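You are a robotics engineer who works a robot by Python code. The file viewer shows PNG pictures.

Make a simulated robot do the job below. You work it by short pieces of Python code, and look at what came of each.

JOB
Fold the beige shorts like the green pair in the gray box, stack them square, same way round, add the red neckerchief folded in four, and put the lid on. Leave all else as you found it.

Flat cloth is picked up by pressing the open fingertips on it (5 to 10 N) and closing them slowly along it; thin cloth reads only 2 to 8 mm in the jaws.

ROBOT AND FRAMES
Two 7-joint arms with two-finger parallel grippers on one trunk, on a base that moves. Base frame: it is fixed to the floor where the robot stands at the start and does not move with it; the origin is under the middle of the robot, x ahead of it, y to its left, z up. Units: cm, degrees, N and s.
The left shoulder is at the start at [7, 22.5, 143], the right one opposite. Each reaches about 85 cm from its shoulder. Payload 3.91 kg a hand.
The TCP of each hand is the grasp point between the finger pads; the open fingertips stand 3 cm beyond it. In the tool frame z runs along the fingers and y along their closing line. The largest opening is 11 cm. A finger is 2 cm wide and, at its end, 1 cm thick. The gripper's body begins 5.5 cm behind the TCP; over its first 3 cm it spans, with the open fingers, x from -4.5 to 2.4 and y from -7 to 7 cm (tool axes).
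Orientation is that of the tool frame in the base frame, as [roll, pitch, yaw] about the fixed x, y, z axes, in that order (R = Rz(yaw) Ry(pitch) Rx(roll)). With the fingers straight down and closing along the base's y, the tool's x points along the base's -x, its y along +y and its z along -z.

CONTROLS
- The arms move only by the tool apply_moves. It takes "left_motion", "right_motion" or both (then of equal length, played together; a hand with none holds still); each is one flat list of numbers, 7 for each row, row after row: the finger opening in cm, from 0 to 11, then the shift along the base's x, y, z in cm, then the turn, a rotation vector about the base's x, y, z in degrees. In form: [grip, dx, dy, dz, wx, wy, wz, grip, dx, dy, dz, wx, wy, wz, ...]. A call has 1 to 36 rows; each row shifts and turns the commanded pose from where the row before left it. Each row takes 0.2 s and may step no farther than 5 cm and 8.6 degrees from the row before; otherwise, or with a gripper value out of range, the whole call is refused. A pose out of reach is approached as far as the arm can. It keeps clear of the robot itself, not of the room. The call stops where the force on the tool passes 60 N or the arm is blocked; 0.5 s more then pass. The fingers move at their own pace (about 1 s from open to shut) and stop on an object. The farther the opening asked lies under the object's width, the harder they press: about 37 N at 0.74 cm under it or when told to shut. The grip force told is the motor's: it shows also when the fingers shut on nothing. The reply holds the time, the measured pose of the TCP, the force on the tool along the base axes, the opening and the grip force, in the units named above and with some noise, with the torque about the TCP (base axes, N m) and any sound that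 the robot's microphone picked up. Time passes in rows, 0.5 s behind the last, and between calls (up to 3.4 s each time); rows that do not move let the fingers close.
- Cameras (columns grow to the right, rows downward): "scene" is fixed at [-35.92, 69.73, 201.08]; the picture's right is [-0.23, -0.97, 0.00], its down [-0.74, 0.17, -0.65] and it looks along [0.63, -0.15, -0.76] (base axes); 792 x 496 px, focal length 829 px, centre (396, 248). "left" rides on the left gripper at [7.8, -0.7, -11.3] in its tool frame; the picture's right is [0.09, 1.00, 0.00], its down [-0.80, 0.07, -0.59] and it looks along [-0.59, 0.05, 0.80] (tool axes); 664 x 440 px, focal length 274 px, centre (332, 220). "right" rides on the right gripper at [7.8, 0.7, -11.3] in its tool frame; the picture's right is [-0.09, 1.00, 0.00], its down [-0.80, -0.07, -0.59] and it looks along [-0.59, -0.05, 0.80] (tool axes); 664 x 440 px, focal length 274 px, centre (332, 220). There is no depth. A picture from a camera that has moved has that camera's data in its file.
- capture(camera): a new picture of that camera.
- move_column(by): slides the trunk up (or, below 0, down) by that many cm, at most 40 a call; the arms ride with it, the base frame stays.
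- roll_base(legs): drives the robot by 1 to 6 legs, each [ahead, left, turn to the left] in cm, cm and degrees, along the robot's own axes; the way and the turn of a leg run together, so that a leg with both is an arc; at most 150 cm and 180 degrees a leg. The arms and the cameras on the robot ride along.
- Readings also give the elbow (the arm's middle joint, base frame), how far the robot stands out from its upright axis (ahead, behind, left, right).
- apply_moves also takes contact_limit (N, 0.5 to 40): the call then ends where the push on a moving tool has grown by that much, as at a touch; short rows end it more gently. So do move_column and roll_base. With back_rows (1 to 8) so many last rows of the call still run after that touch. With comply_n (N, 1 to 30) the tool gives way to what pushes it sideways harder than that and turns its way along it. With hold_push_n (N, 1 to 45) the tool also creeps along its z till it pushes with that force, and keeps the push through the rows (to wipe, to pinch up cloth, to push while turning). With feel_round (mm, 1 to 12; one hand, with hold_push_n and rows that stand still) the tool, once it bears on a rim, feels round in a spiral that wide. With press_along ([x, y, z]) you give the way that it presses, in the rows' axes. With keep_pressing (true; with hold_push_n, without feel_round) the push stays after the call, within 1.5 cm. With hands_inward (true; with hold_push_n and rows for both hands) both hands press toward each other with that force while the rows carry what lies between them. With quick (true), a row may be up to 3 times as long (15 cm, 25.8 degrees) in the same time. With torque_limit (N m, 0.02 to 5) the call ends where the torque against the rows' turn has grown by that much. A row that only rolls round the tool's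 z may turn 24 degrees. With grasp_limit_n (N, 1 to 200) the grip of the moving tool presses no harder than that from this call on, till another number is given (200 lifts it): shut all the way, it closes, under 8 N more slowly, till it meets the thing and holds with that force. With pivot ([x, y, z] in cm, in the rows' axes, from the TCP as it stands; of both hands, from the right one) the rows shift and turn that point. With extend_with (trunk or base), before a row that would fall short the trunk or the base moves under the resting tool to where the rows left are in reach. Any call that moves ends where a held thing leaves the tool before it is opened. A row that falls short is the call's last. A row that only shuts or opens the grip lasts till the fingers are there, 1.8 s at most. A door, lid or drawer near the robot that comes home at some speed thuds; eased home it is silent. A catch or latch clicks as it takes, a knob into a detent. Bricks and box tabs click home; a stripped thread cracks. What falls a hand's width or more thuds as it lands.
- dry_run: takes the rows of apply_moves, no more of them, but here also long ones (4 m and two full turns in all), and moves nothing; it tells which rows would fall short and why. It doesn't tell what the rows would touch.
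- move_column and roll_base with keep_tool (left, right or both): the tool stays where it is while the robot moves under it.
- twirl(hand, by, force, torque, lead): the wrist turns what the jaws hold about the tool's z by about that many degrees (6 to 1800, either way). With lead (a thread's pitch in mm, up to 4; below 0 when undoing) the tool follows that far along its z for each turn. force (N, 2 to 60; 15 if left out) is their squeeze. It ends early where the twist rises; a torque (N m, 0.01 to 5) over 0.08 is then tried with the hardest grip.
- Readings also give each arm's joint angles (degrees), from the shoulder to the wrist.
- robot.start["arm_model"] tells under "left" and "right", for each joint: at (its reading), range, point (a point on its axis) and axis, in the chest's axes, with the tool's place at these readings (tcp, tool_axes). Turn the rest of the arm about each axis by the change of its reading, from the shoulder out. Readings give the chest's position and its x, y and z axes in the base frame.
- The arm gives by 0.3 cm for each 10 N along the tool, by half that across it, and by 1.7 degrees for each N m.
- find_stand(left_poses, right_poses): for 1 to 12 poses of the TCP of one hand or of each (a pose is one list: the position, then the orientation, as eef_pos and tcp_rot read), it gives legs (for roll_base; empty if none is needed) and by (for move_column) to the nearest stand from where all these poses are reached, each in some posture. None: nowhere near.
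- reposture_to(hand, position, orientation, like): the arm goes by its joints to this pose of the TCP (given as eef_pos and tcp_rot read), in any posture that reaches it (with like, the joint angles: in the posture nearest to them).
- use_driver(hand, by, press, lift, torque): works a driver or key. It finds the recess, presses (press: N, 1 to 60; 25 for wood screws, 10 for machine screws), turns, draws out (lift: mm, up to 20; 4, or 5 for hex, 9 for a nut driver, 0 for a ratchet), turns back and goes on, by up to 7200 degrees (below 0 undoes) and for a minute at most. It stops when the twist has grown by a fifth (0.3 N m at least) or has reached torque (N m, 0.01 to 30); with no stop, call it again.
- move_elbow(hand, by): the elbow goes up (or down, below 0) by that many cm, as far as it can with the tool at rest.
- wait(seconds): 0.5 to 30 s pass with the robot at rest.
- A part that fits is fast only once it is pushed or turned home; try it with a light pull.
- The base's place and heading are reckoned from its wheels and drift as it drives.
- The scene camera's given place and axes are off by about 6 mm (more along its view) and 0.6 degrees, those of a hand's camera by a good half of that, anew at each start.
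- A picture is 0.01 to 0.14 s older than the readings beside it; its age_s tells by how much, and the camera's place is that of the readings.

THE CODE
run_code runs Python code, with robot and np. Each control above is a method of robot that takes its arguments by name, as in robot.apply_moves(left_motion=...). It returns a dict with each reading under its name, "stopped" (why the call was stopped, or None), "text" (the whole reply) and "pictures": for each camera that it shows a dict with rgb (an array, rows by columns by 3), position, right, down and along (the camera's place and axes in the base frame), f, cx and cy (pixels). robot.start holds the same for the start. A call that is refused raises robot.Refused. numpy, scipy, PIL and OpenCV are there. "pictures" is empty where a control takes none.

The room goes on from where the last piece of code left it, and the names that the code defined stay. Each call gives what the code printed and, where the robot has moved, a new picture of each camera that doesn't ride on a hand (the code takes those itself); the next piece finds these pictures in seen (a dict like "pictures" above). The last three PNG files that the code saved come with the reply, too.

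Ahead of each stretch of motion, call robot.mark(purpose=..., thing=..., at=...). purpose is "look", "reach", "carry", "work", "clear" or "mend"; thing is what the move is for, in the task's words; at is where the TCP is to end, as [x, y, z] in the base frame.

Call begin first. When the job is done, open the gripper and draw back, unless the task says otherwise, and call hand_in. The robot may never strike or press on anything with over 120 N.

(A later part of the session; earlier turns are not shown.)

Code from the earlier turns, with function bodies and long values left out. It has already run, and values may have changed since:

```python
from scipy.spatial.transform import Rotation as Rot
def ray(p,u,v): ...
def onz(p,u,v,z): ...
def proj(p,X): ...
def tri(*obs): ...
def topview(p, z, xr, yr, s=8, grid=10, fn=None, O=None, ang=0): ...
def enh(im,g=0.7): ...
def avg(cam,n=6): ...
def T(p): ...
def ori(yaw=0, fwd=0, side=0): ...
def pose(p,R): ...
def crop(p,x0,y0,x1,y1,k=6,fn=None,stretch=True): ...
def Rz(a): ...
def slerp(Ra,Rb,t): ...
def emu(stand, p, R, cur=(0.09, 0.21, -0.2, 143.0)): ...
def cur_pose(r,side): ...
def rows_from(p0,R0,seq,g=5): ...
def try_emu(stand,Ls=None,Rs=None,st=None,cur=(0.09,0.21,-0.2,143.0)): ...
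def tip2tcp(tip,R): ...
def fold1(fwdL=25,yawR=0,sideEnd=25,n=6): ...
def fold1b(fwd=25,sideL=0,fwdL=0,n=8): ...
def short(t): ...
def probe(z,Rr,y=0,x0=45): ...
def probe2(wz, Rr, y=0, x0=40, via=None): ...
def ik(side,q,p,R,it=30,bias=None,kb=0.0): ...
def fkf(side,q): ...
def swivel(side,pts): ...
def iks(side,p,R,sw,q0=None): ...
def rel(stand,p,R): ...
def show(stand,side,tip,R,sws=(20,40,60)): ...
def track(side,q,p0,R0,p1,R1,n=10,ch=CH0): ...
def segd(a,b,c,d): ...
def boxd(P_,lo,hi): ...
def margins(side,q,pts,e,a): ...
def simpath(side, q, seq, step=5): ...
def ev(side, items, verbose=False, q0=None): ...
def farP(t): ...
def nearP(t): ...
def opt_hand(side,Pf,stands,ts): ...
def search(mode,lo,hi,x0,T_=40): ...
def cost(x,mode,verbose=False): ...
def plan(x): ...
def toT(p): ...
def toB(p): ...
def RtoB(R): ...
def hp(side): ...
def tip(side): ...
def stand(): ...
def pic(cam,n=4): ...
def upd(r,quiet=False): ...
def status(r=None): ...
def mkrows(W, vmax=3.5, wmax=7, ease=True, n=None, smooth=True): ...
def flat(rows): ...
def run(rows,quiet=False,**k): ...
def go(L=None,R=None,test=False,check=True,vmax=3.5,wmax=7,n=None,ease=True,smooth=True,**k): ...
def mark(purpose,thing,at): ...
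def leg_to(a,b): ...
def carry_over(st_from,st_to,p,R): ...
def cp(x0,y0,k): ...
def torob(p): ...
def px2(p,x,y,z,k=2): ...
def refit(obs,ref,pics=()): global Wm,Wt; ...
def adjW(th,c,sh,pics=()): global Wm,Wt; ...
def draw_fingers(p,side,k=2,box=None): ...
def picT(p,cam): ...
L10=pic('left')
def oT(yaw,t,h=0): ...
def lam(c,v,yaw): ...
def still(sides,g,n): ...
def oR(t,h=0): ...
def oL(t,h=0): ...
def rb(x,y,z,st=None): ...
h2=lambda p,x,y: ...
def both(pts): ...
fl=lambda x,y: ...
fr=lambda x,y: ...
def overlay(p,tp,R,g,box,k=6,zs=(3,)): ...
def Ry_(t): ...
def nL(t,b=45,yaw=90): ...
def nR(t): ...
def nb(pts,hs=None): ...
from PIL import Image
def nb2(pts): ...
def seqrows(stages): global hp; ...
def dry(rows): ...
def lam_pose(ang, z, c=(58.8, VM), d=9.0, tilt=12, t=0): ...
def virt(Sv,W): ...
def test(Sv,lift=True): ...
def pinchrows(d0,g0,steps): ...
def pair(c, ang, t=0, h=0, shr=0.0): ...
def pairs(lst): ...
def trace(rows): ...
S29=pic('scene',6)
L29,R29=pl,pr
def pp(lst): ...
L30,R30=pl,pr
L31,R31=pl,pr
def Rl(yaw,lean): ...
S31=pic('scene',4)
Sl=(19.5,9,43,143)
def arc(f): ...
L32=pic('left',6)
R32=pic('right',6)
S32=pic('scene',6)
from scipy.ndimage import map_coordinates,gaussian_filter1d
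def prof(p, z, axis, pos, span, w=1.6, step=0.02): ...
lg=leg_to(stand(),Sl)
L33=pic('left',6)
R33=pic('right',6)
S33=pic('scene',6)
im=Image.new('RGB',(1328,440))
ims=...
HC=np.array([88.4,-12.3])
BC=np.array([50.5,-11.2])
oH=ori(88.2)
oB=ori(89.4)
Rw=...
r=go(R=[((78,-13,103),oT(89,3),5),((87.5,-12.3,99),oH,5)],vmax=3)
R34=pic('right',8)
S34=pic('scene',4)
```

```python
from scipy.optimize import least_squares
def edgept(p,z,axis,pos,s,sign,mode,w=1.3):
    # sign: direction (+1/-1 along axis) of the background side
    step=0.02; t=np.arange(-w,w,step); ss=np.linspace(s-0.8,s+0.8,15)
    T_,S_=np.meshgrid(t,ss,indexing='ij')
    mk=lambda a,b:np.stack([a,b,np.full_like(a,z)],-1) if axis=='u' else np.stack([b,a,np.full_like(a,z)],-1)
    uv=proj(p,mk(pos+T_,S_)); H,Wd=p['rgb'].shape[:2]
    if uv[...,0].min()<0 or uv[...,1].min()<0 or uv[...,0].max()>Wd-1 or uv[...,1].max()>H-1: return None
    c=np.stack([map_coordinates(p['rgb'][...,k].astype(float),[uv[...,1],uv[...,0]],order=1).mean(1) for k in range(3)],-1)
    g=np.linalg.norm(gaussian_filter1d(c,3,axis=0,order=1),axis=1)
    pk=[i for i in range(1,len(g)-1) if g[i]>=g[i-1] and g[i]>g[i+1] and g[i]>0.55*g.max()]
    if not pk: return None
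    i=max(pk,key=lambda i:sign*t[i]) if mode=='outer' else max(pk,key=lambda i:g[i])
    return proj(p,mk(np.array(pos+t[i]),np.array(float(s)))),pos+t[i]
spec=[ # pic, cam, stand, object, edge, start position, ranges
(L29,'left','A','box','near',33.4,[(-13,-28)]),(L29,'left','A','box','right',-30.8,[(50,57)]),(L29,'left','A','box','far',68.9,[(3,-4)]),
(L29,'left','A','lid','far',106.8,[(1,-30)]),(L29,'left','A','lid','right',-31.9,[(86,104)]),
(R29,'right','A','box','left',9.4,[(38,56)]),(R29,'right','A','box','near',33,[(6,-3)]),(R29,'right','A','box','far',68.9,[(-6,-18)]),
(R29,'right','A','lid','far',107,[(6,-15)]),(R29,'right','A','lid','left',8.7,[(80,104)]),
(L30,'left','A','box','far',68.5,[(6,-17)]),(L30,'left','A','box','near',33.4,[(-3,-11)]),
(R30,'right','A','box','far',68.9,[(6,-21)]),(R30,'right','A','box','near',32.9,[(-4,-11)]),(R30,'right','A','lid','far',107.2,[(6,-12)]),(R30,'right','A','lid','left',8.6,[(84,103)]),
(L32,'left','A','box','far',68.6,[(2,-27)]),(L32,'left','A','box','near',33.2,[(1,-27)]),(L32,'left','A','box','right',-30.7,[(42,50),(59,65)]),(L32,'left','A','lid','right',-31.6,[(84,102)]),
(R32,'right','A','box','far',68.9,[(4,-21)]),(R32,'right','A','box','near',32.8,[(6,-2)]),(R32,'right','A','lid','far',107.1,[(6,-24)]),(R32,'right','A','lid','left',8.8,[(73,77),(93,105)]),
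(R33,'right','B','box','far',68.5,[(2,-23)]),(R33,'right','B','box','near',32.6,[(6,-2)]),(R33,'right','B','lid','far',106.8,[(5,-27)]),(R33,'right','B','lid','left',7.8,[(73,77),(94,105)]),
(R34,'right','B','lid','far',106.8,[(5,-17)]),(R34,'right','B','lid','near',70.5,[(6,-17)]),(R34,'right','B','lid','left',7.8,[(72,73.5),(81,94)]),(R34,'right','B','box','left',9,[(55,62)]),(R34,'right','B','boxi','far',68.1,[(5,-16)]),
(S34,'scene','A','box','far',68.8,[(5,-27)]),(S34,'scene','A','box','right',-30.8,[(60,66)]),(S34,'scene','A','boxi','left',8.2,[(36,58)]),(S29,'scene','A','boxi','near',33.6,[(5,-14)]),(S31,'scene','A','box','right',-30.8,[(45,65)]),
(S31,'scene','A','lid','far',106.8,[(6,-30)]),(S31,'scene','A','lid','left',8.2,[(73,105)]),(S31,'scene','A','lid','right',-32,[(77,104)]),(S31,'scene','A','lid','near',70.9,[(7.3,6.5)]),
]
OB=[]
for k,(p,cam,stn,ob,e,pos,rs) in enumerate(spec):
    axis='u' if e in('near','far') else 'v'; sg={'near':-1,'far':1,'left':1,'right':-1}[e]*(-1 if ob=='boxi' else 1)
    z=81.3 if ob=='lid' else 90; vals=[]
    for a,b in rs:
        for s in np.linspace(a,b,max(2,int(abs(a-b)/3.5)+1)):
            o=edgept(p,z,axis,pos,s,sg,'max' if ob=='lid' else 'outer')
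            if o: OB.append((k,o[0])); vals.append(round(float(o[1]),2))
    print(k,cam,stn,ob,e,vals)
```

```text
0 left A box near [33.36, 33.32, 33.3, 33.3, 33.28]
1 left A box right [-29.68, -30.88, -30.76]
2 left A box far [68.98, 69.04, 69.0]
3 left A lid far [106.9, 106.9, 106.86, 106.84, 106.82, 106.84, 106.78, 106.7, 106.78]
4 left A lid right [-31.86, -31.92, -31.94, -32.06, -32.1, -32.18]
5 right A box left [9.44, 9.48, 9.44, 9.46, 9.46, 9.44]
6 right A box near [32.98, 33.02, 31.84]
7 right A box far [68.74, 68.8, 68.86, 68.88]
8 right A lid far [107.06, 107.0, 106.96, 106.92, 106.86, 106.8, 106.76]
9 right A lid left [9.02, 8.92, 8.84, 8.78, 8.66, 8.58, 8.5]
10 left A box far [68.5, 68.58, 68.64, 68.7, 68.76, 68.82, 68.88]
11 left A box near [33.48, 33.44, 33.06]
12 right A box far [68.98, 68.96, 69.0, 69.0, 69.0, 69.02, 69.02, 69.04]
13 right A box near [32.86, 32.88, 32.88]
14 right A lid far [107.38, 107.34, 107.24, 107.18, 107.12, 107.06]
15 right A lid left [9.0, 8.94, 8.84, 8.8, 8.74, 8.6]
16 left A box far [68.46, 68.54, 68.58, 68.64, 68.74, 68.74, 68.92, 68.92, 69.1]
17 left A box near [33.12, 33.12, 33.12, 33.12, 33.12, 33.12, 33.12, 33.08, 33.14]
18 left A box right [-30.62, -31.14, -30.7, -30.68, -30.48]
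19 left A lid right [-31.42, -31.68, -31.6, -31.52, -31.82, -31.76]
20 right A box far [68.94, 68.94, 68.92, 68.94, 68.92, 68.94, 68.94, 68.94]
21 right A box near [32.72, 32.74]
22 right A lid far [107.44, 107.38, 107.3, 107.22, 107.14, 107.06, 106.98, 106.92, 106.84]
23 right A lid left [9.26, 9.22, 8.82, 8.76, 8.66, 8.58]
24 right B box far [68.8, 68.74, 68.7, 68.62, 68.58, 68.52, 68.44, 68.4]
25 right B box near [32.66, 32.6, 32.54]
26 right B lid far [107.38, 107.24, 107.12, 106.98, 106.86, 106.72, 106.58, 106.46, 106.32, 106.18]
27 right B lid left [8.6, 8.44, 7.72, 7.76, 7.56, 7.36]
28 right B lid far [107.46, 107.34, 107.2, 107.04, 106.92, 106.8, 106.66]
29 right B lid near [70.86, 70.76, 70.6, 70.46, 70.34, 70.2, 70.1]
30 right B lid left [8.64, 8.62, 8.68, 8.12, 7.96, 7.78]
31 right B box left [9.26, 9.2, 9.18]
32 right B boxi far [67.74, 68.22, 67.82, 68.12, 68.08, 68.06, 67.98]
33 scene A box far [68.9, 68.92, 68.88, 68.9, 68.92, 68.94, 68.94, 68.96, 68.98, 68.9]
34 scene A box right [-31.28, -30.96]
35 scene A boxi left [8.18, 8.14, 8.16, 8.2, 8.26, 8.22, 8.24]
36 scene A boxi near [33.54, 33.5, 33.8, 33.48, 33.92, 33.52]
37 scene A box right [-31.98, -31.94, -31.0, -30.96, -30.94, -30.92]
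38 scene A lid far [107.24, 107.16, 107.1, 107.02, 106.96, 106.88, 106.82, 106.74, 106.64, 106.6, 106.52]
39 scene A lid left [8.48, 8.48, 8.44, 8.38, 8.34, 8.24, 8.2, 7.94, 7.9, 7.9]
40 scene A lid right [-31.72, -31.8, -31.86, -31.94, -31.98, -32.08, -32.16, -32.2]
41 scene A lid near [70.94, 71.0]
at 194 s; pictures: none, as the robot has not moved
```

```python
def unpack(x):
    return dict(box=x[0:6],lid=x[6:12],wall=x[12],A=x[13:16],left=x[16:22],right=x[22:28],scene=x[28:34])
def camfix(p,c):
    M=np.array([p['right'],p['down'],p['along']]); dR=Rot.from_rotvec(c[:3],degrees=True).as_matrix()
    M2=dR@M; q=dict(p); q['right'],q['down'],q['along']=M2; q['position']=p['position']+M.T@c[3:]; return q
def line3(P,ob,e):
    cu,cv,yw,a,b,z=P['lid' if ob=='lid' else 'box']
    if ob=='boxi': a-=P['wall']; b-=P['wall']
    pts={'near':[(-a,-b),(-a,b)],'far':[(a,-b),(a,b)],'left':[(-a,b),(a,b)],'right':[(-a,-b),(a,-b)]}[e]
    return np.array([Rz(yw)@[x,y,0]+[cu,cv,z] for x,y in pts])
def toA(P,X): return (X-[60,-11,0])@Rz(P['A'][2]).T+[60+P['A'][0],-11+P['A'][1],0]
def resid(x,full=False):
    P=unpack(x); out=[]; cache={}
    for k,uv in OB:
        if k not in cache:
            p,cam,stn,ob,e,_,_=spec[k]; q=camfix(p,P[cam]); X=line3(P,ob,e)
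            if stn=='A': X=toA(P,X)
            M=np.array([q['right'],q['down'],q['along']]); Y=(X-q['position'])@M.T; n=np.cross(Y[0],Y[1]); n/=np.hypot(n[0],n[1])
            cache[k]=(n,p)
        n,p=cache[k]; out.append(n@[uv[0]-p['cx'],uv[1]-p['cy'],p['f']])
    out=np.array(out)/0.5
    if full: return out*0.5
    pri=np.r_[P['left']/[.35,.35,.35,.25,.25,.25],P['right']/[.35,.35,.35,.25,.25,.25],P['scene']/[.7,.7,.7,.8,.8,1.2],(P['wall']-.4)/.15,(P['box'][5]-90)/.3,(P['lid'][5]-81.3)/.3]
    return np.r_[out,pri]
x0=np.r_[50.7,-11,-0.7,17.8,20,90, 88.6,-12,-1.9,18.1,20.1,81.3, .4, .3,.5,.8, np.zeros(18)]
sol=least_squares(resid,x0,loss='soft_l1'); P=unpack(sol.x)
sd=np.sqrt(np.diag(np.linalg.inv(sol.jac.T@sol.jac)))
np.set_printoptions(suppress=True)
for k,v in P.items(): print(k,np.round(v,2),np.round(unpack(sd)[k],2))
rr=resid(sol.x,True); ks=np.array([k for k,_ in OB])
print({k:round(float(np.median(rr[ks==k])),1) for k in sorted(set(ks.tolist()))})
q34=camfix(R34,P['right']); q33=camfix(R33,P['right'])
im=crop(R34,290,30,350,180,8,'cr.png')
crop(R33,140,80,220,190,8,'cr2.png')
```

```text
box [ 50.83 -10.8   -0.99  17.94  19.87  89.98] [0.13 0.16 0.12 0.03 0.08 0.07]
lid [ 88.73 -12.3   -2.21  18.2   20.15  81.24] [0.14 0.14 0.12 0.04 0.08 0.08]
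wall 0.38 0.05
A [0.33 0.51 0.87] [0.02 0.07 0.09]
left [-0.54  0.23 -0.36  0.19  0.31 -0.31] [0.1  0.07 0.08 0.15 0.12 0.11]
right [-0.08  0.22 -0.05 -0.07 -0.07  0.2 ] [0.07 0.07 0.07 0.16 0.1  0.1 ]
scene [-0.18 -0.07 -0.28 -0.97  0.6  -0.36] [0.12 0.2  0.12 0.64 0.38 0.39]
{0: 0.1, 1: 0.2, 2: 0.5, 3: -0.1, 4: 0.1, 5: -0.0, 6: 1.1, 7: -0.3, 8: -0.6, 9: 0.0, 10: 0.0, 11: 0.1, 12: 0.1, 13: 0.1, 14: 0.1, 15: -0.1, 16: -0.1, 17: -0.1, 18: -0.3, 19: 0.1, 20: 0.0, 21: -0.1, 22: 0.1, 23: 0.0, 24: -0.1, 25: -0.0, 26: 0.0, 27: 0.1, 28: 0.1, 29: -0.0, 30: 0.1, 31: 0.0, 32: 0.2, 33: -0.0, 34: 0.4, 35: 0.1, 36: -0.0, 37: -0.3, 38: 0.1, 39: -0.1, 40: -0.1, 41: -0.2}
at 194 s; pictures: cr.png, cr2.png
```

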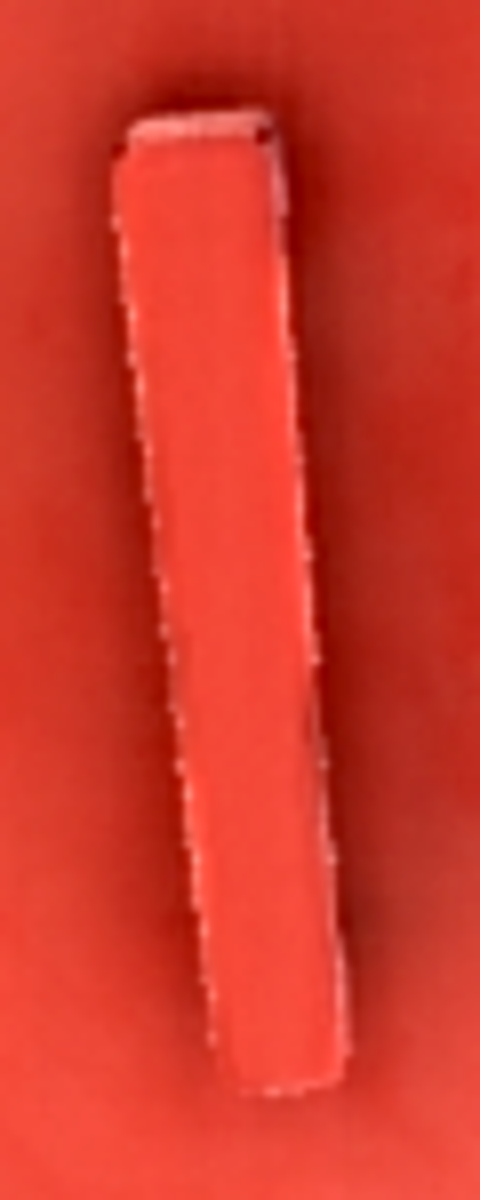

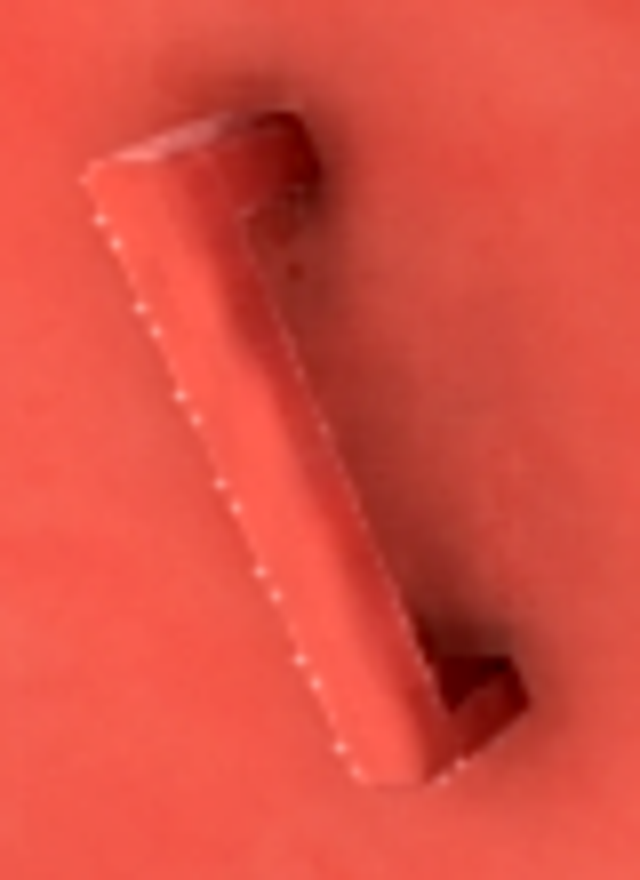

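```python
c34=lambda x,y:(q34,290+x/8-.5,30+y/8-.5); c33=lambda x,y:(q33,140+x/8-.5,80+y/8-.5)
a,ea=tri(c34(112,148),c33(80,168)); b,eb=tri(c34(220,1098),c33(360,785)); print(a,ea,b,eb)
zt=(a[2]+b[2])/2
cs=np.array([onz(*c34(x,y),zt) for x,y in ((112,148),(280,135),(352,1085),(220,1098))]); print(cs.round(2),cs.mean(0).round(2))
print('bar bottom',tri(c33(243,215),c34(284,190)))
for p,c in ((L10,'left'),):
    pass
im=Image.new('RGB',(1600,700)); im.paste(crop(L33,290,140,410,215,7),(0,0)); im.paste(crop(S34,400,180,490,260,8),(860,0)); im.save('cr.png')
```

```text
[ 89.38 -18.16  84.81] [0.03, 0.03] [89.87 -6.82 84.77] [0.03, 0.03]
[[ 89.38 -18.19  84.79]
 [ 87.53 -18.09  84.79]
 [ 88.    -6.78  84.79]
 [ 89.86  -6.8   84.79]] [ 88.69 -12.47  84.79]
bar bottom (array([ 87.55, -17.25,  83.91]), [0.25, 0.25])
at 194 s; pictures: cr.png
```

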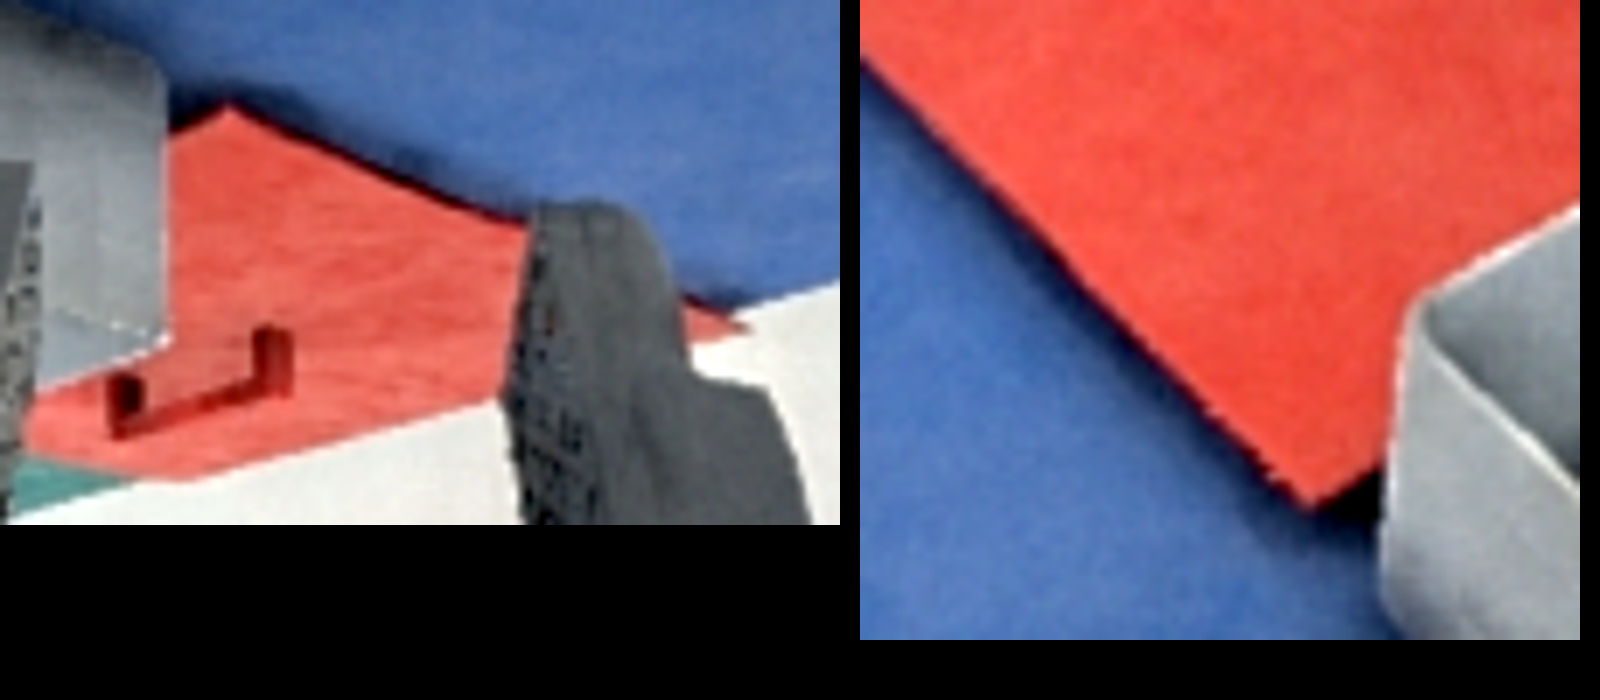

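```python
HC=np.array([88.71,-12.38]); BC=np.array([50.83,-10.85]); oH=ori(90-2.2); oB=ori(90-1.0)
mark('reach','lid',(*HC,85.0))
r=go(R=[((*HC,90),oH,4.6),((*HC,82.05),oH,4.2)],vmax=3)
R35=pic('right',4)
r=run(still(('right',),0,2),grasp_limit_n=36)
R36=pic('right',6)
G_p,G_R=hp('right'); print(G_p.round(2),Rot.from_matrix(G_R@oH.T).as_rotvec(degrees=True).round(2))
im=Image.new('RGB',(1328,440)); im.paste(Image.fromarray(R35['rgb']),(0,0)); im.paste(Image.fromarray(R36['rgb']),(664,0)); im.save('st.png')
```

```text
t 195.5 stopped: None stand [ 19.    8.4  40.6 142.9]
  left tip [ 39.73  42.9  104.05] F [-0.9 -0.1 -0.1] gap 4.03 gf 0.1 q [80, 72, -115, 119, -30, 11, 39]
  right tip [ 88.69 -12.32  82.05] F [-0.7  0.1  1.2] gap 4.22 gf 0.2 q [52, 53, -111, 32, -38, 26, 40]
   ["right joints allow a turn about the tool's z of: [160.0, -240.0]"]
t 196.4 stopped: None stand [ 19.    8.4  40.6 142.9]
  left tip [ 39.74  42.91 104.04] F [-1.1  0.   0. ] gap 4.03 gf 0.0 q [80, 72, -115, 119, -30, 11, 39]
  right tip [ 88.76 -12.38  81.99] F [-1.4 -0.6  1. ] gap 1.78 gf 36.9 q [52, 53, -111, 32, -38, 26, 40]
   ["right joints allow a turn about the tool's z of: [160.0, -240.0]"]
[ 88.77 -12.38  84.99] [ 0.    0.1  -0.37]
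at 196 s; pictures: scene, st.png
```

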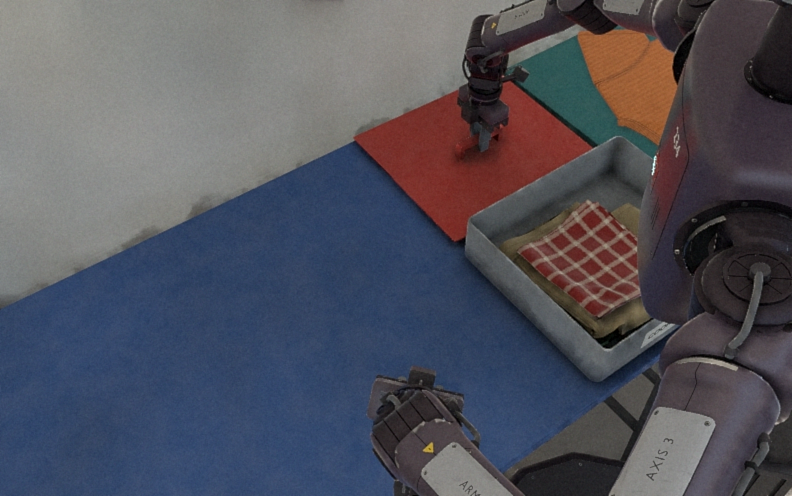

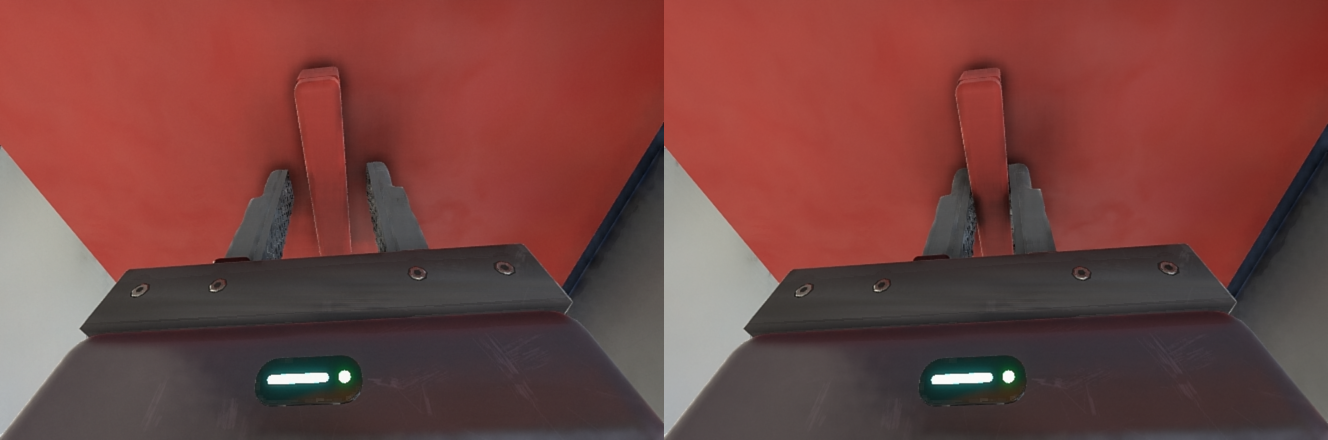

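```python
S36=pic('scene',8)
def lidfit(p,z,c,yaw,edges,cam='scene',stn='A'):
    # measure the lid's place in one picture (current frame), from its edges
    q=camfix(p,P[cam]); a,b=P['lid'][3:5]; pts=[]
    if stn=='A':   # move the camera into the present frame
        M=Rz(-P['A'][2]); q['position']=M@(q['position']-[60+P['A'][0],-11+P['A'][1],0])+[60,-11,0]
        for k in ('right','down','along'): q[k]=M@q[k]
    for e,ss in edges.items():
        for s in ss:
            l={'near':(-a,s),'far':(a,s),'left':(s,b),'right':(s,-b)}[e]; w=(Rz(yaw)@[*l,0])[:2]+c
            ax='u' if e in('near','far') else 'v'
            o=edgept(q,z,ax,w[0] if ax=='u' else w[1],w[1] if ax=='u' else w[0],1,'max',w=1.0)
            if o: pts.append((e,onz(q,*o[0],z)[:2]))
    def f(x): 
        return [ (lambda l:{'near':l[0]+a,'far':l[0]-a,'left':l[1]-b,'right':l[1]+b}[e])(Rz(-x[2])@[*(w-x[:2]),0]) for e,w in pts]
    s=least_squares(f,[*c,yaw],loss='soft_l1',f_scale=0.08)
    return s.x.round(2),{e:round(float(np.median([r_ for r_,(e2,_) in zip(s.fun,pts) if e2==e])),2) for e in edges},q
E_={'far':np.linspace(-2,18,8),'left':np.linspace(-16,16,10),'right':np.linspace(-12,8,7)}
print('before',lidfit(S31,81.24,HC,-2.2,E_)[:2]); print('gripped',lidfit(S36,81.24,HC,-2.2,E_)[:2])
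mark('carry','lid',(*BC,94.1))
r=go(R=[((HC[0]+0.2,HC[1],88),oH,0),((HC[0]-0.2,HC[1],93.6),oH,0),((82,-12.1,95.2),oH,0),((62,-11.3,95.2),oB,0),((*BC,93.6),oB,0)],vmax=2.6)
S37=pic('scene',8); R37=pic('right',6); L37=pic('left',8)
im=Image.new('RGB',(1328,440)); im.paste(Image.fromarray(L37['rgb']),(0,0)); im.paste(Image.fromarray(R37['rgb']),(664,0)); im.save('st.png')
crop(L37,70,60,340,240,6,'cr.png')
```

```text
before (array([ 88.73, -12.29,  -2.37]), {'far': 0.0, 'left': -0.01, 'right': 0.01})
gripped (array([ 88.92, -12.33,  -2.45]), {'far': 0.01, 'left': 0.01, 'right': 0.01})
t 201.8 stopped: None stand [ 19.    8.4  40.6 143. ]
  left tip [ 39.71  42.93 104.03] F [-1.2  0.5  0.1] gap 4.03 gf 0.0 q [80, 71, -114, 118, -30, 11, 39]
  right tip [ 50.76 -10.79  93.73] F [ 0.2 -0.5 -2. ] gap 1.78 gf 37.2 q [55, 106, -127, 133, -22, -32, 43]
   ["right joints allow a turn about the tool's z of: [130.0, -220.0]"]
at 202 s; pictures: scene, st.png, cr.png
```

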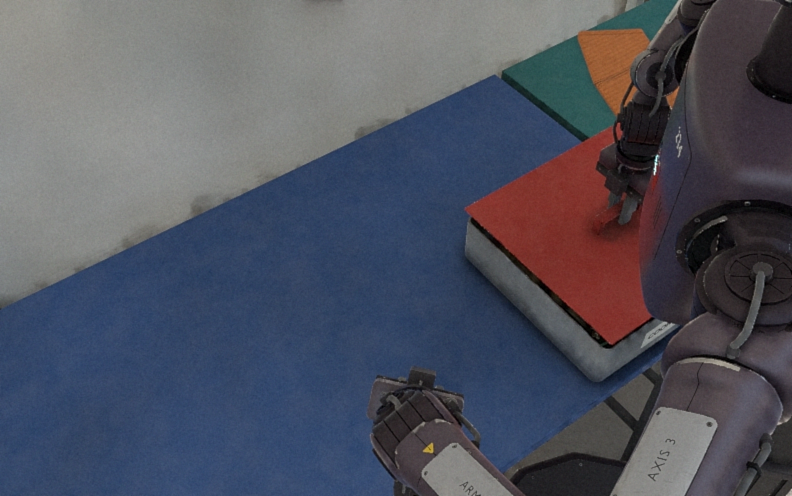

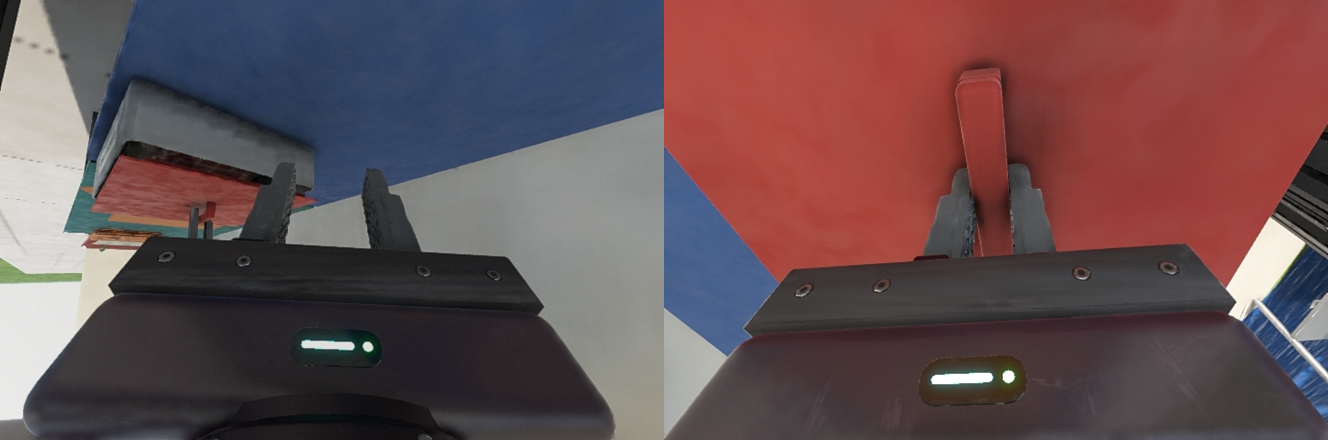

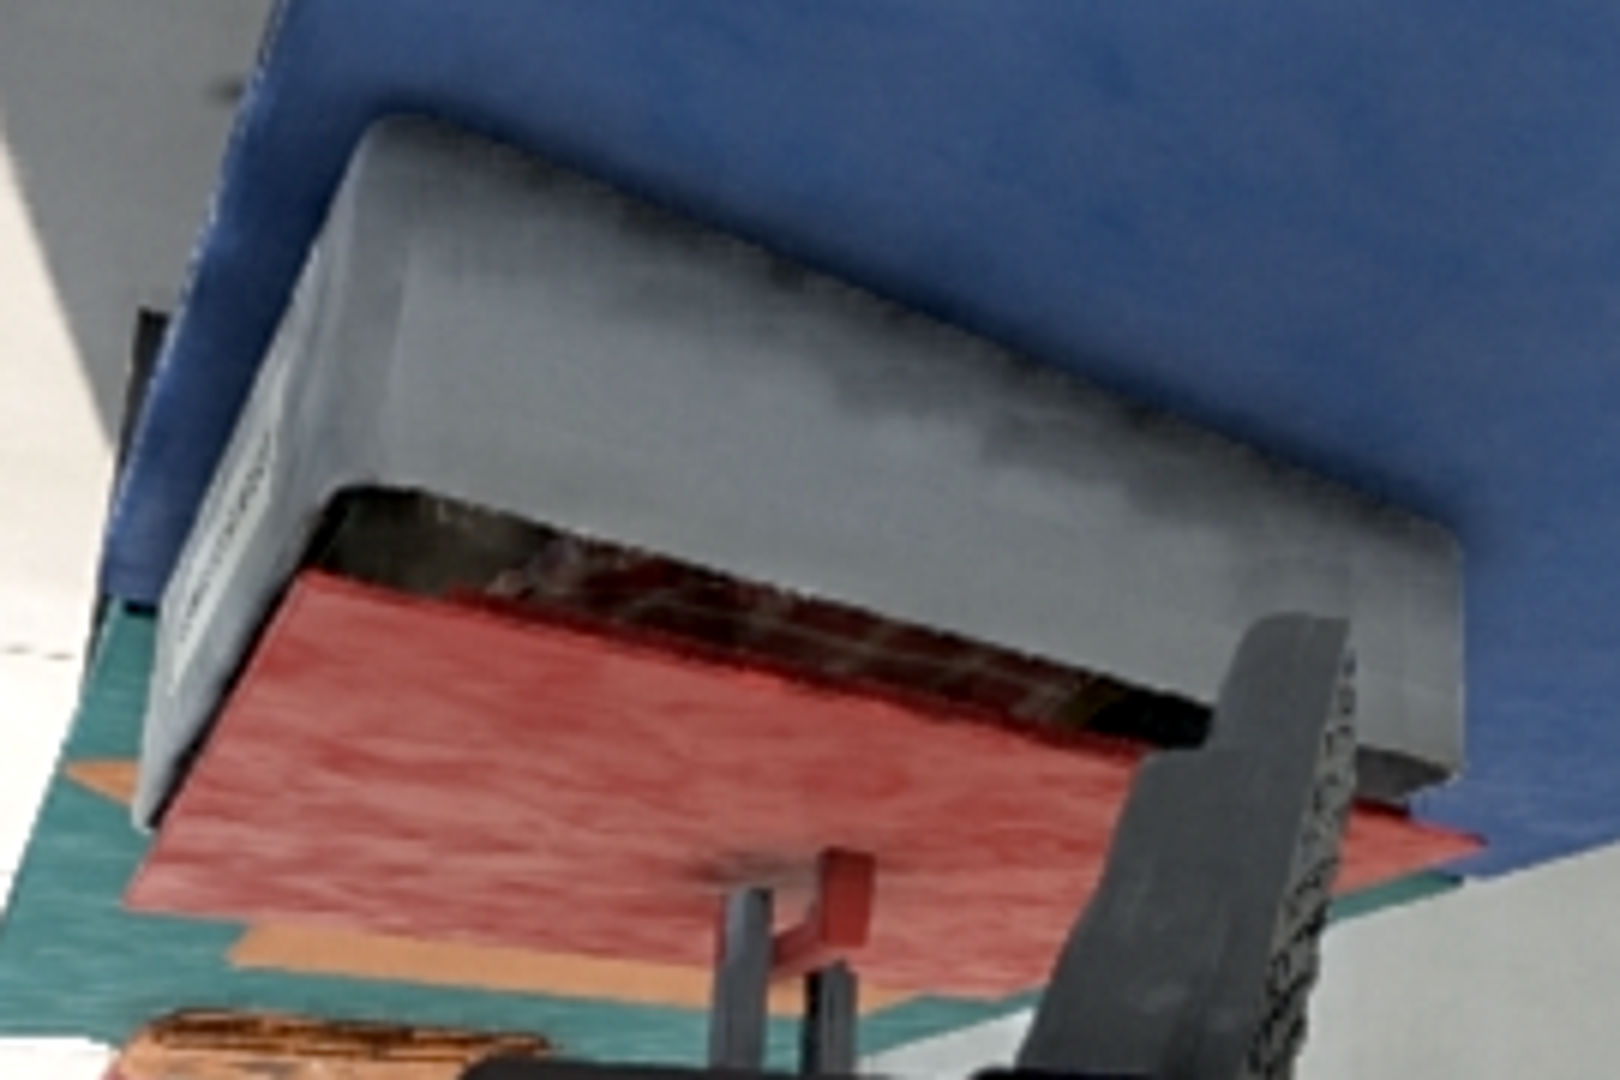

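```python
p_,R_=hp('right'); dR=Rot.from_matrix(R_@G_R.T).as_rotvec(degrees=True); print('turn since grasp',dR.round(2),'tcp',p_.round(2))
zl=81.24+p_[2]-G_p[2]; print(zl)
E2={'far':np.linspace(-6,18,8),'left':np.linspace(-16,16,10),'near':np.linspace(9,18,5)}
print('scene',lidfit(S37,zl,BC,-1,E2)[:2])
# the rim as the same camera sees it
q=lidfit(S37,zl,BC,-1,E2)[2]
def rimfit(q,edges):
    a,b=P['box'][3:5]; w_=P['wall']; pts=[]
    for e,(ss,inner) in edges.items():
        aa,bb=(a-w_,b-w_) if inner else (a,b)
        for s in ss:
            l={'near':(-aa,s),'far':(aa,s),'left':(s,bb),'right':(s,-bb)}[e]; w=(Rz(-1)@[*l,0])[:2]+P['box'][:2]
            ax='u' if e in('near','far') else 'v'; sg={'near':-1,'far':1,'left':1,'right':-1}[e]*(-1 if inner else 1)
            o=edgept(q,89.98,ax,w[0] if ax=='u' else w[1],w[1] if ax=='u' else w[0],sg,'outer',w=0.9)
            if o: pts.append((e,aa,bb,onz(q,*o[0],89.98)[:2]))
    f=lambda x:[(lambda l:{'near':l[0]+aa,'far':l[0]-aa,'left':l[1]-bb,'right':l[1]+bb}[e])(Rz(-x[2])@[*(w-x[:2]),0]) for e,aa,bb,w in pts]
    s=least_squares(f,[*BC,-1],loss='soft_l1',f_scale=0.08)
    return s.x.round(2),{e:round(float(np.median([r_ for r_,pt in zip(s.fun,pts) if pt[0]==e])),2) for e in edges}
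q2=dict(q); q2['rgb']=S34['rgb']
print('rim',rimfit(q2,{'far':(np.linspace(-16,16,10),False),'left':(np.linspace(-15,8,8),True),'near':(np.linspace(10,17,4),True),'right':(np.linspace(9,15,3),False)}))
# lid edges in the right hand's picture: has it turned in the jaws?
d=np.abs(R37['rgb'].astype(int)-R36['rgb'].astype(int)).sum(2)
im=Image.new('RGB',(1500,900)); im.paste(crop(R36,280,55,370,200,6),(0,0)); im.paste(crop(R37,280,55,370,200,6),(560,0)); im.save('cr.png')
for nm,R__ in (('gripped',R36),('now',R37)):
    qq=camfix(R__,P['right']); z_=81.24 if nm=='gripped' else zl; c_=HC if nm=='gripped' else BC
    print(nm,'near',[round(float(edgept(qq,z_,'u',c_[0]-18.2,c_[1]+s,1,'max',w=0.9)[1]),2) for s in (-1,1,3,5)],'far',[round(float(edgept(qq,z_,'u',c_[0]+18.2,c_[1]+s,1,'max',w=0.9)[1]),2) for s in (0,2,4,6)])
ql=camfix(L37,P['left'])
for nm,(x,y),(sx,sy) in (('near-left',(303,570),(-1,1)),('far-left',(1490,842),(1,1)),('near-right',(125,905),(-1,-1))):
    X=Rz(-1)@[sx*18.2,sy*20.15,0]+[*BC,zl]; print(nm,((proj(ql,X)+.5-[70,60])*6).round(0),(x,y))
```

```text
turn since grasp [0.  0.1 1.9] tcp [ 50.77 -10.79  96.73]
92.98
scene (array([ 50.88, -10.74,  -0.41]), {'far': 0.02, 'left': -0.0, 'near': -0.03})
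rim (array([ 50.82, -10.79,  -0.97]), {'far': -0.0, 'left': -0.02, 'near': 0.0, 'right': 0.06})
Traceback (most recent call last):
  File "code116", line 26, in <module>
    print(nm,'near',[round(float(edgept(qq,z_,'u',c_[0]-18.2,c_[1]+s,1,'max',w=0.9)[1]),2) for s in (-1,1,3,5)],'far',[round(float(edgept(qq,z_,'u',c_[0]+18.2,c_[1]+s,1,'max',w=0.9)[1]),2) for s in (0,2,4,6)])
                                 ~~~~~~~~~~~~~~~~~~~~~~~~~~~~~~~~~~~~~~~~~~~~~~~~~~^^^
TypeError: 'NoneType' object is not subscriptable
at 202 s; pictures: cr.png
```

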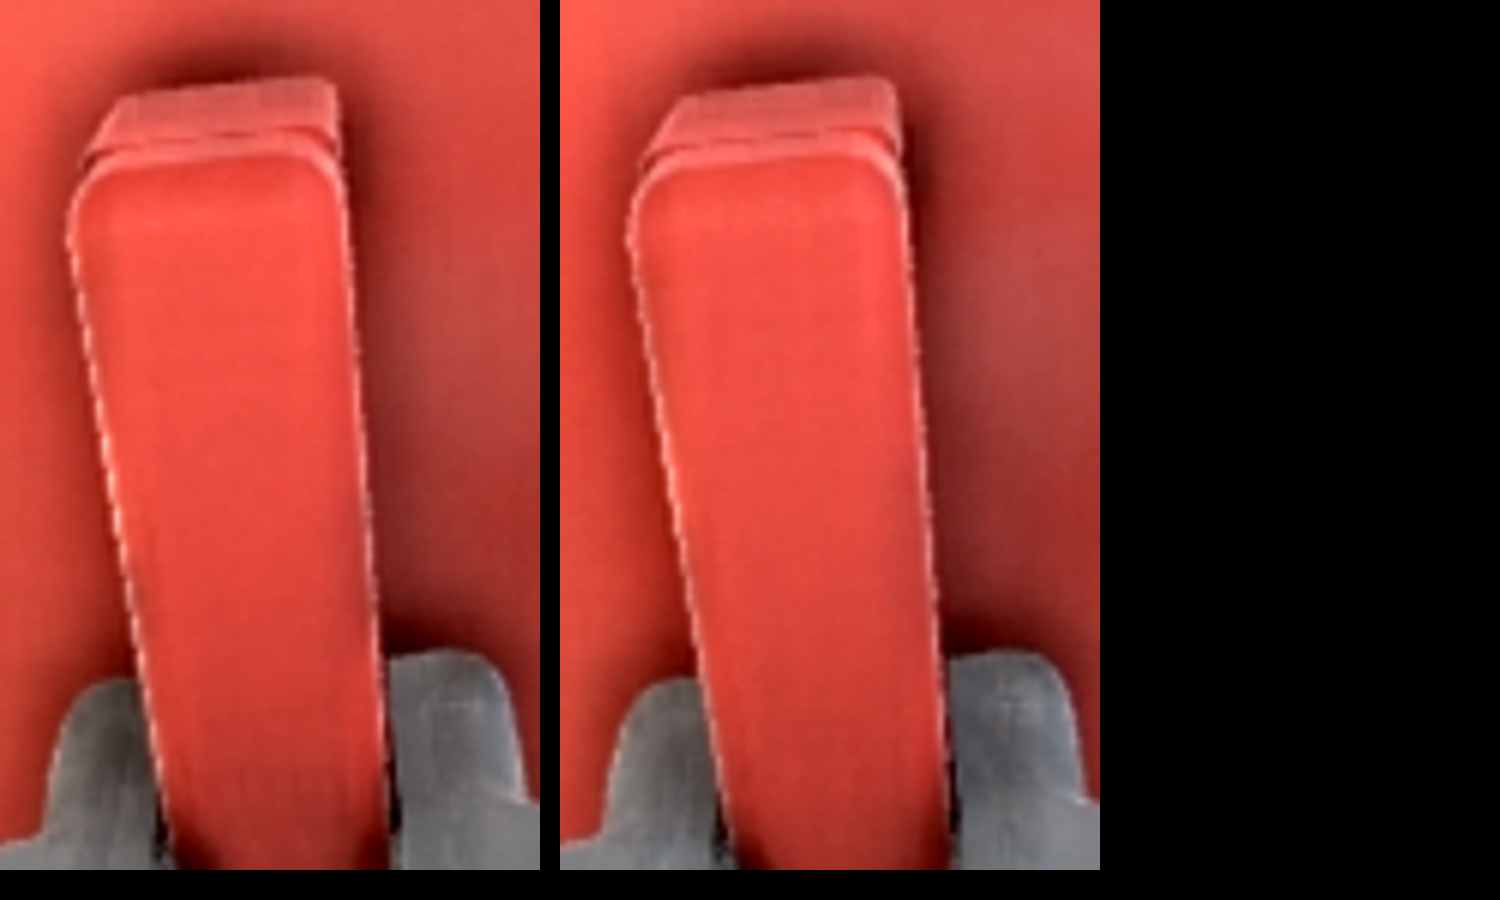

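```python
def row(d,w=(0,0,0),g=0): return [g,*RtoB(np.array(d,float)),*RtoB(np.array(w,float))]
rows={'right':[row((-0.03,-0.03,-0.55),(0,-0.05,-0.3)),row((-0.03,-0.02,-0.55),(0,-0.05,-0.25))]+[row((0,0,-0.25)) for _ in range(9)]}
mark('carry','lid',(*BC,94.1))
r=run(rows,contact_limit=8)
print(r['text'][:260]); print([ (k,v) for k,v in r.items() if 'sound' in k or 'torque' in k])
p_,R_=hp('right'); print(p_.round(2),Rot.from_matrix(R_@G_R.T).as_rotvec(degrees=True).round(2))
S38=pic('scene',8); L38=pic('left',8)
crop(L38,70,60,340,240,6,'cr.png'); crop(S38,450,120,700,400,4,'cr2.png')
```

```text
t 204.5 stopped: stopped in row 11 (right hand): the force on the tool changed by as much as was asked; the commanded pose now lies on the row's line, as far along as the tool got stand [ 19.    8.4  40.6 142.8]
  left tip [ 39.73  42.92 104.04] F [-1.4  0.7  0.3] gap 4.03 gf 0.0 q [80, 72, -114, 119, -30, 11, 39]
  right tip [ 50.69 -10.87  91.12] F [-0.8 -0.1 -3.1] gap 1.78 gf 37.0 q [48, 99, -125, 129, -16, -32, 45]
   ["right joints allow a turn about the tool's z of: [130.0, -220.0]", "stopped in row 11 (right hand): the force on the tool changed by as much as was asked; the commanded pose now lies on the row's line, as far along as the tool got"]
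clock: 204.5
left_eef_pos: [18.1, 54.25, 106.25]
left_tcp_rot: [173.4, 42.0, 150.0]
left_contact_force: [-1.6, 0.1, 0.3]
left_torque: [-0.19, 0.1, 0.04]
left_finger_gap: 4.03
left_grasp_force: 0.0
left_joint angles: [79.7, 71.6, -113.6, 118.6, -30.2, 11.1, 39.
[('left_torque', [-0.19, 0.1, 0.04]), ('right_torque', [0.17, -0.03, 0.11])]
[ 50.7  -10.87  94.12] [0.  0.1 1.4]
at 204 s; pictures: scene, cr.png, cr2.png
```

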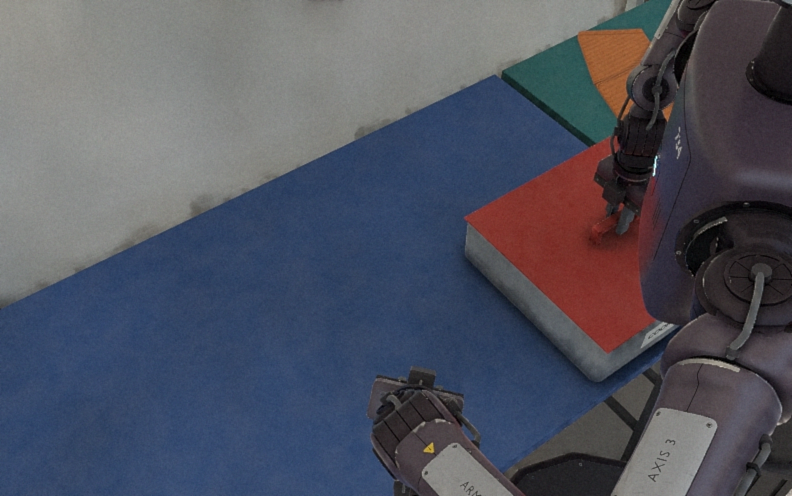

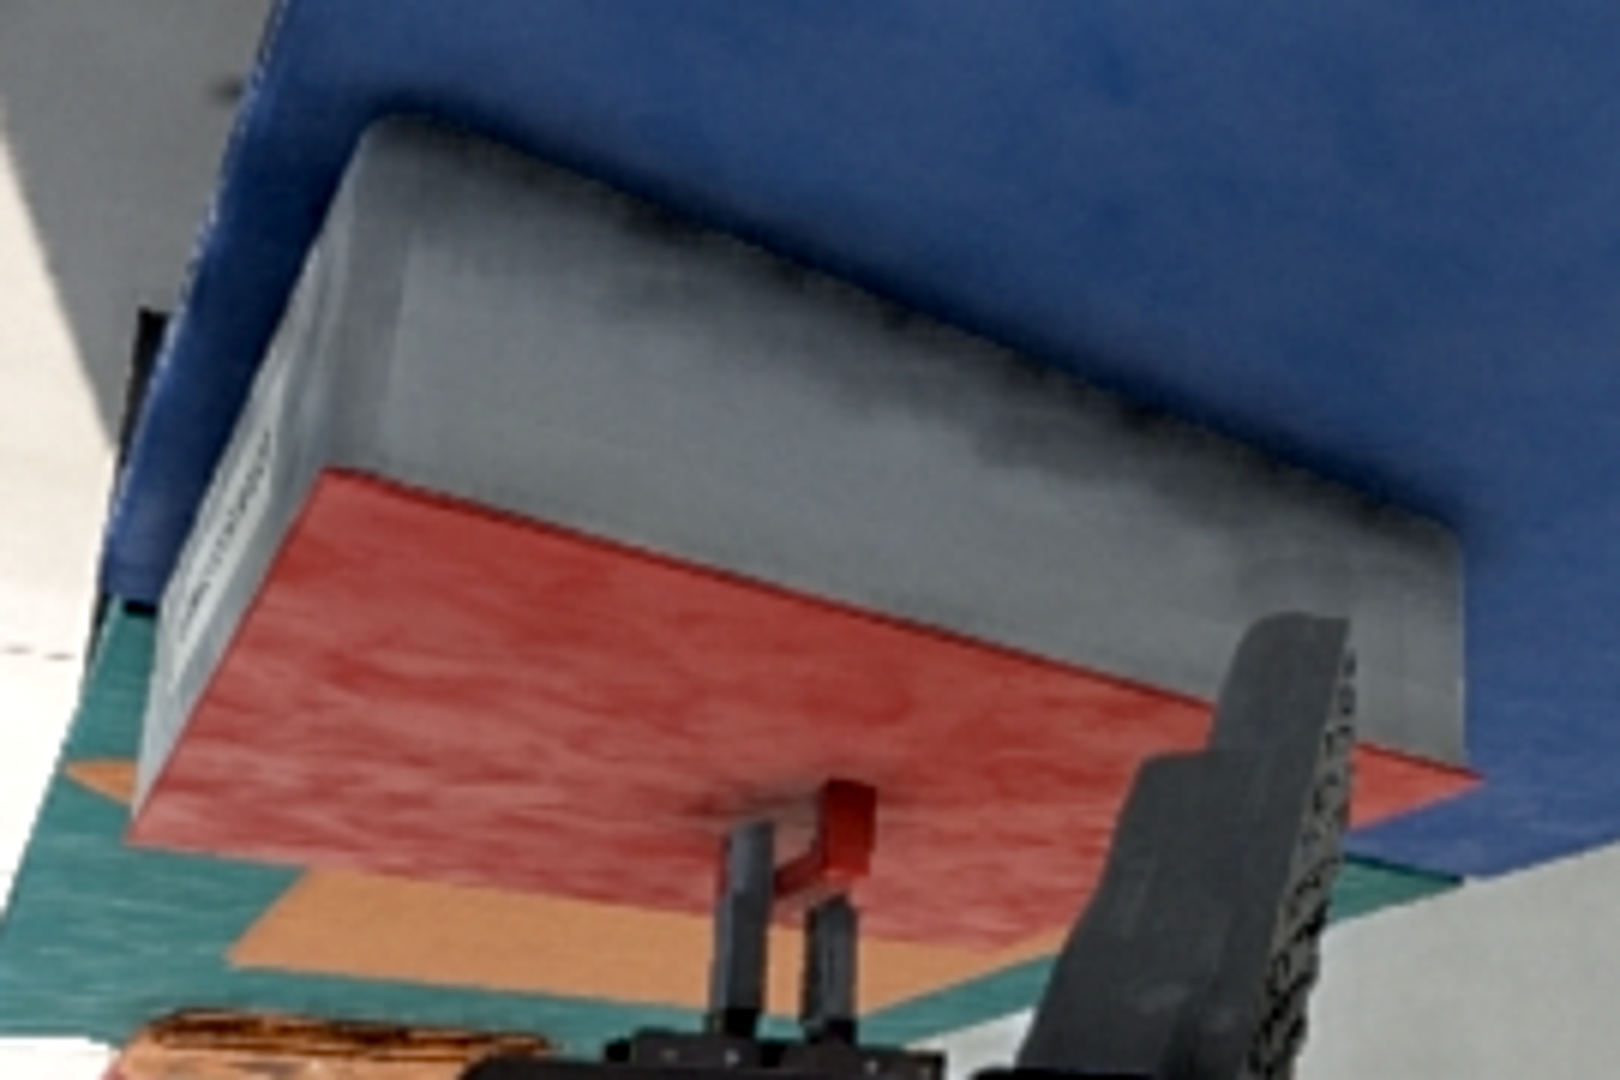

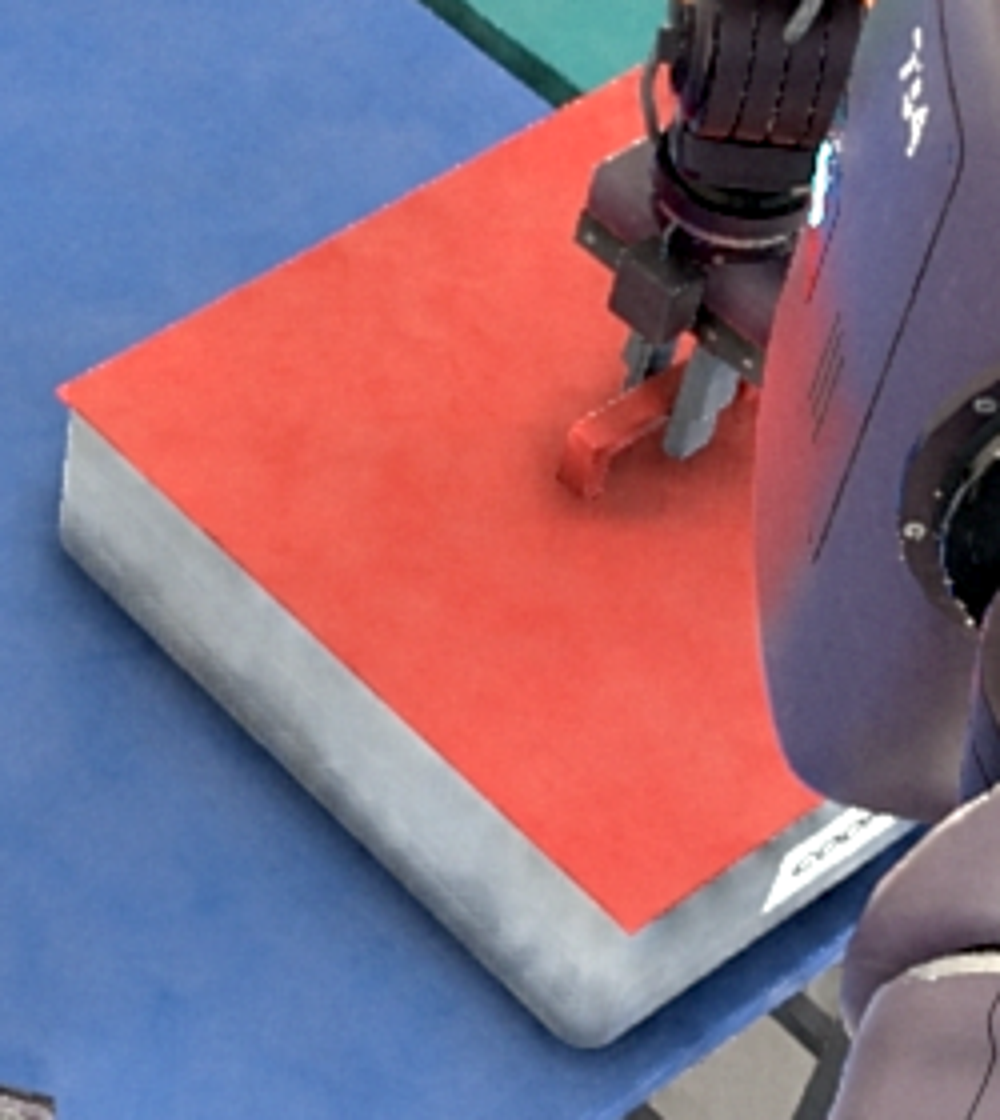

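```python
mark('work','lid',(*BC,94.1))
r=run({'right':[row((0,0,-0.3))]+[row((0,0,0)) for _ in range(5)]},hold_push_n=30)
print([l for l in r['text'].split('\n') if not l.startswith(('left','chest','robot','trunk','stands'))])
p_,R_=hp('right'); print(p_.round(2),Rot.from_matrix(R_@G_R.T).as_rotvec(degrees=True).round(2))
S39=pic('scene',8); L39=pic('left',8); R39=pic('right',4)
print('scene before',lidfit(S38,90.36,BC,-1,E2)[:2]); print('scene now',lidfit(S39,90.36,BC,-1,E2)[:2])
im=Image.new('RGB',(1500,900)); im.paste(crop(R36,280,55,370,200,6),(0,0)); im.paste(crop(R39,280,55,370,200,6),(560,0)); im.save('cr.png')
```

```text
t 205.8 stopped: None stand [ 19.    8.4  40.6 142.8]
  left tip [ 39.62  42.98 104.  ] F [-2.2  0.6  0.3] gap 4.03 gf 0.0 q [80, 71, -114, 118, -30, 11, 39]
  right tip [ 50.72 -10.86  91.08] F [ 2.2 -4.9 25.1] gap 1.78 gf 37.0 q [48, 98, -125, 128, -16, -32, 45]
   ["right joints allow a turn about the tool's z of: [130.0, -220.0]"]
['clock: 205.8', 'right_eef_pos: [51.49, 8.6, 94.08]', 'right_tcp_rot: [-180.0, -0.1, -67.7]', 'right_contact_force: [4.0, -3.6, 25.1]', 'right_mean force: [4.33, -3.49, 26.03]', 'right_torque: [0.16, 0.03, 0.07]', 'right_finger_gap: 1.78', 'right_grasp_force: 37.0', 'right_joint angles: [48.1, 98.5, -124.9, 128.4, -15.9, -31.6, 45.3]', 'right_elbow: [63.8, -5.1, 143.9]', "right joints allow a turn about the tool's z of: [130.0, -220.0]"]
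[ 50.72 -10.85  94.08] [-0.1 -0.1  1.4]
scene before (array([ 50.83, -10.91,  -0.95]), {'far': 0.0, 'left': -0.0, 'near': -0.0})
scene now (array([ 50.83, -10.87,  -0.96]), {'far': 0.0, 'left': 0.0, 'near': -0.01})
at 206 s; pictures: scene, cr.png
```

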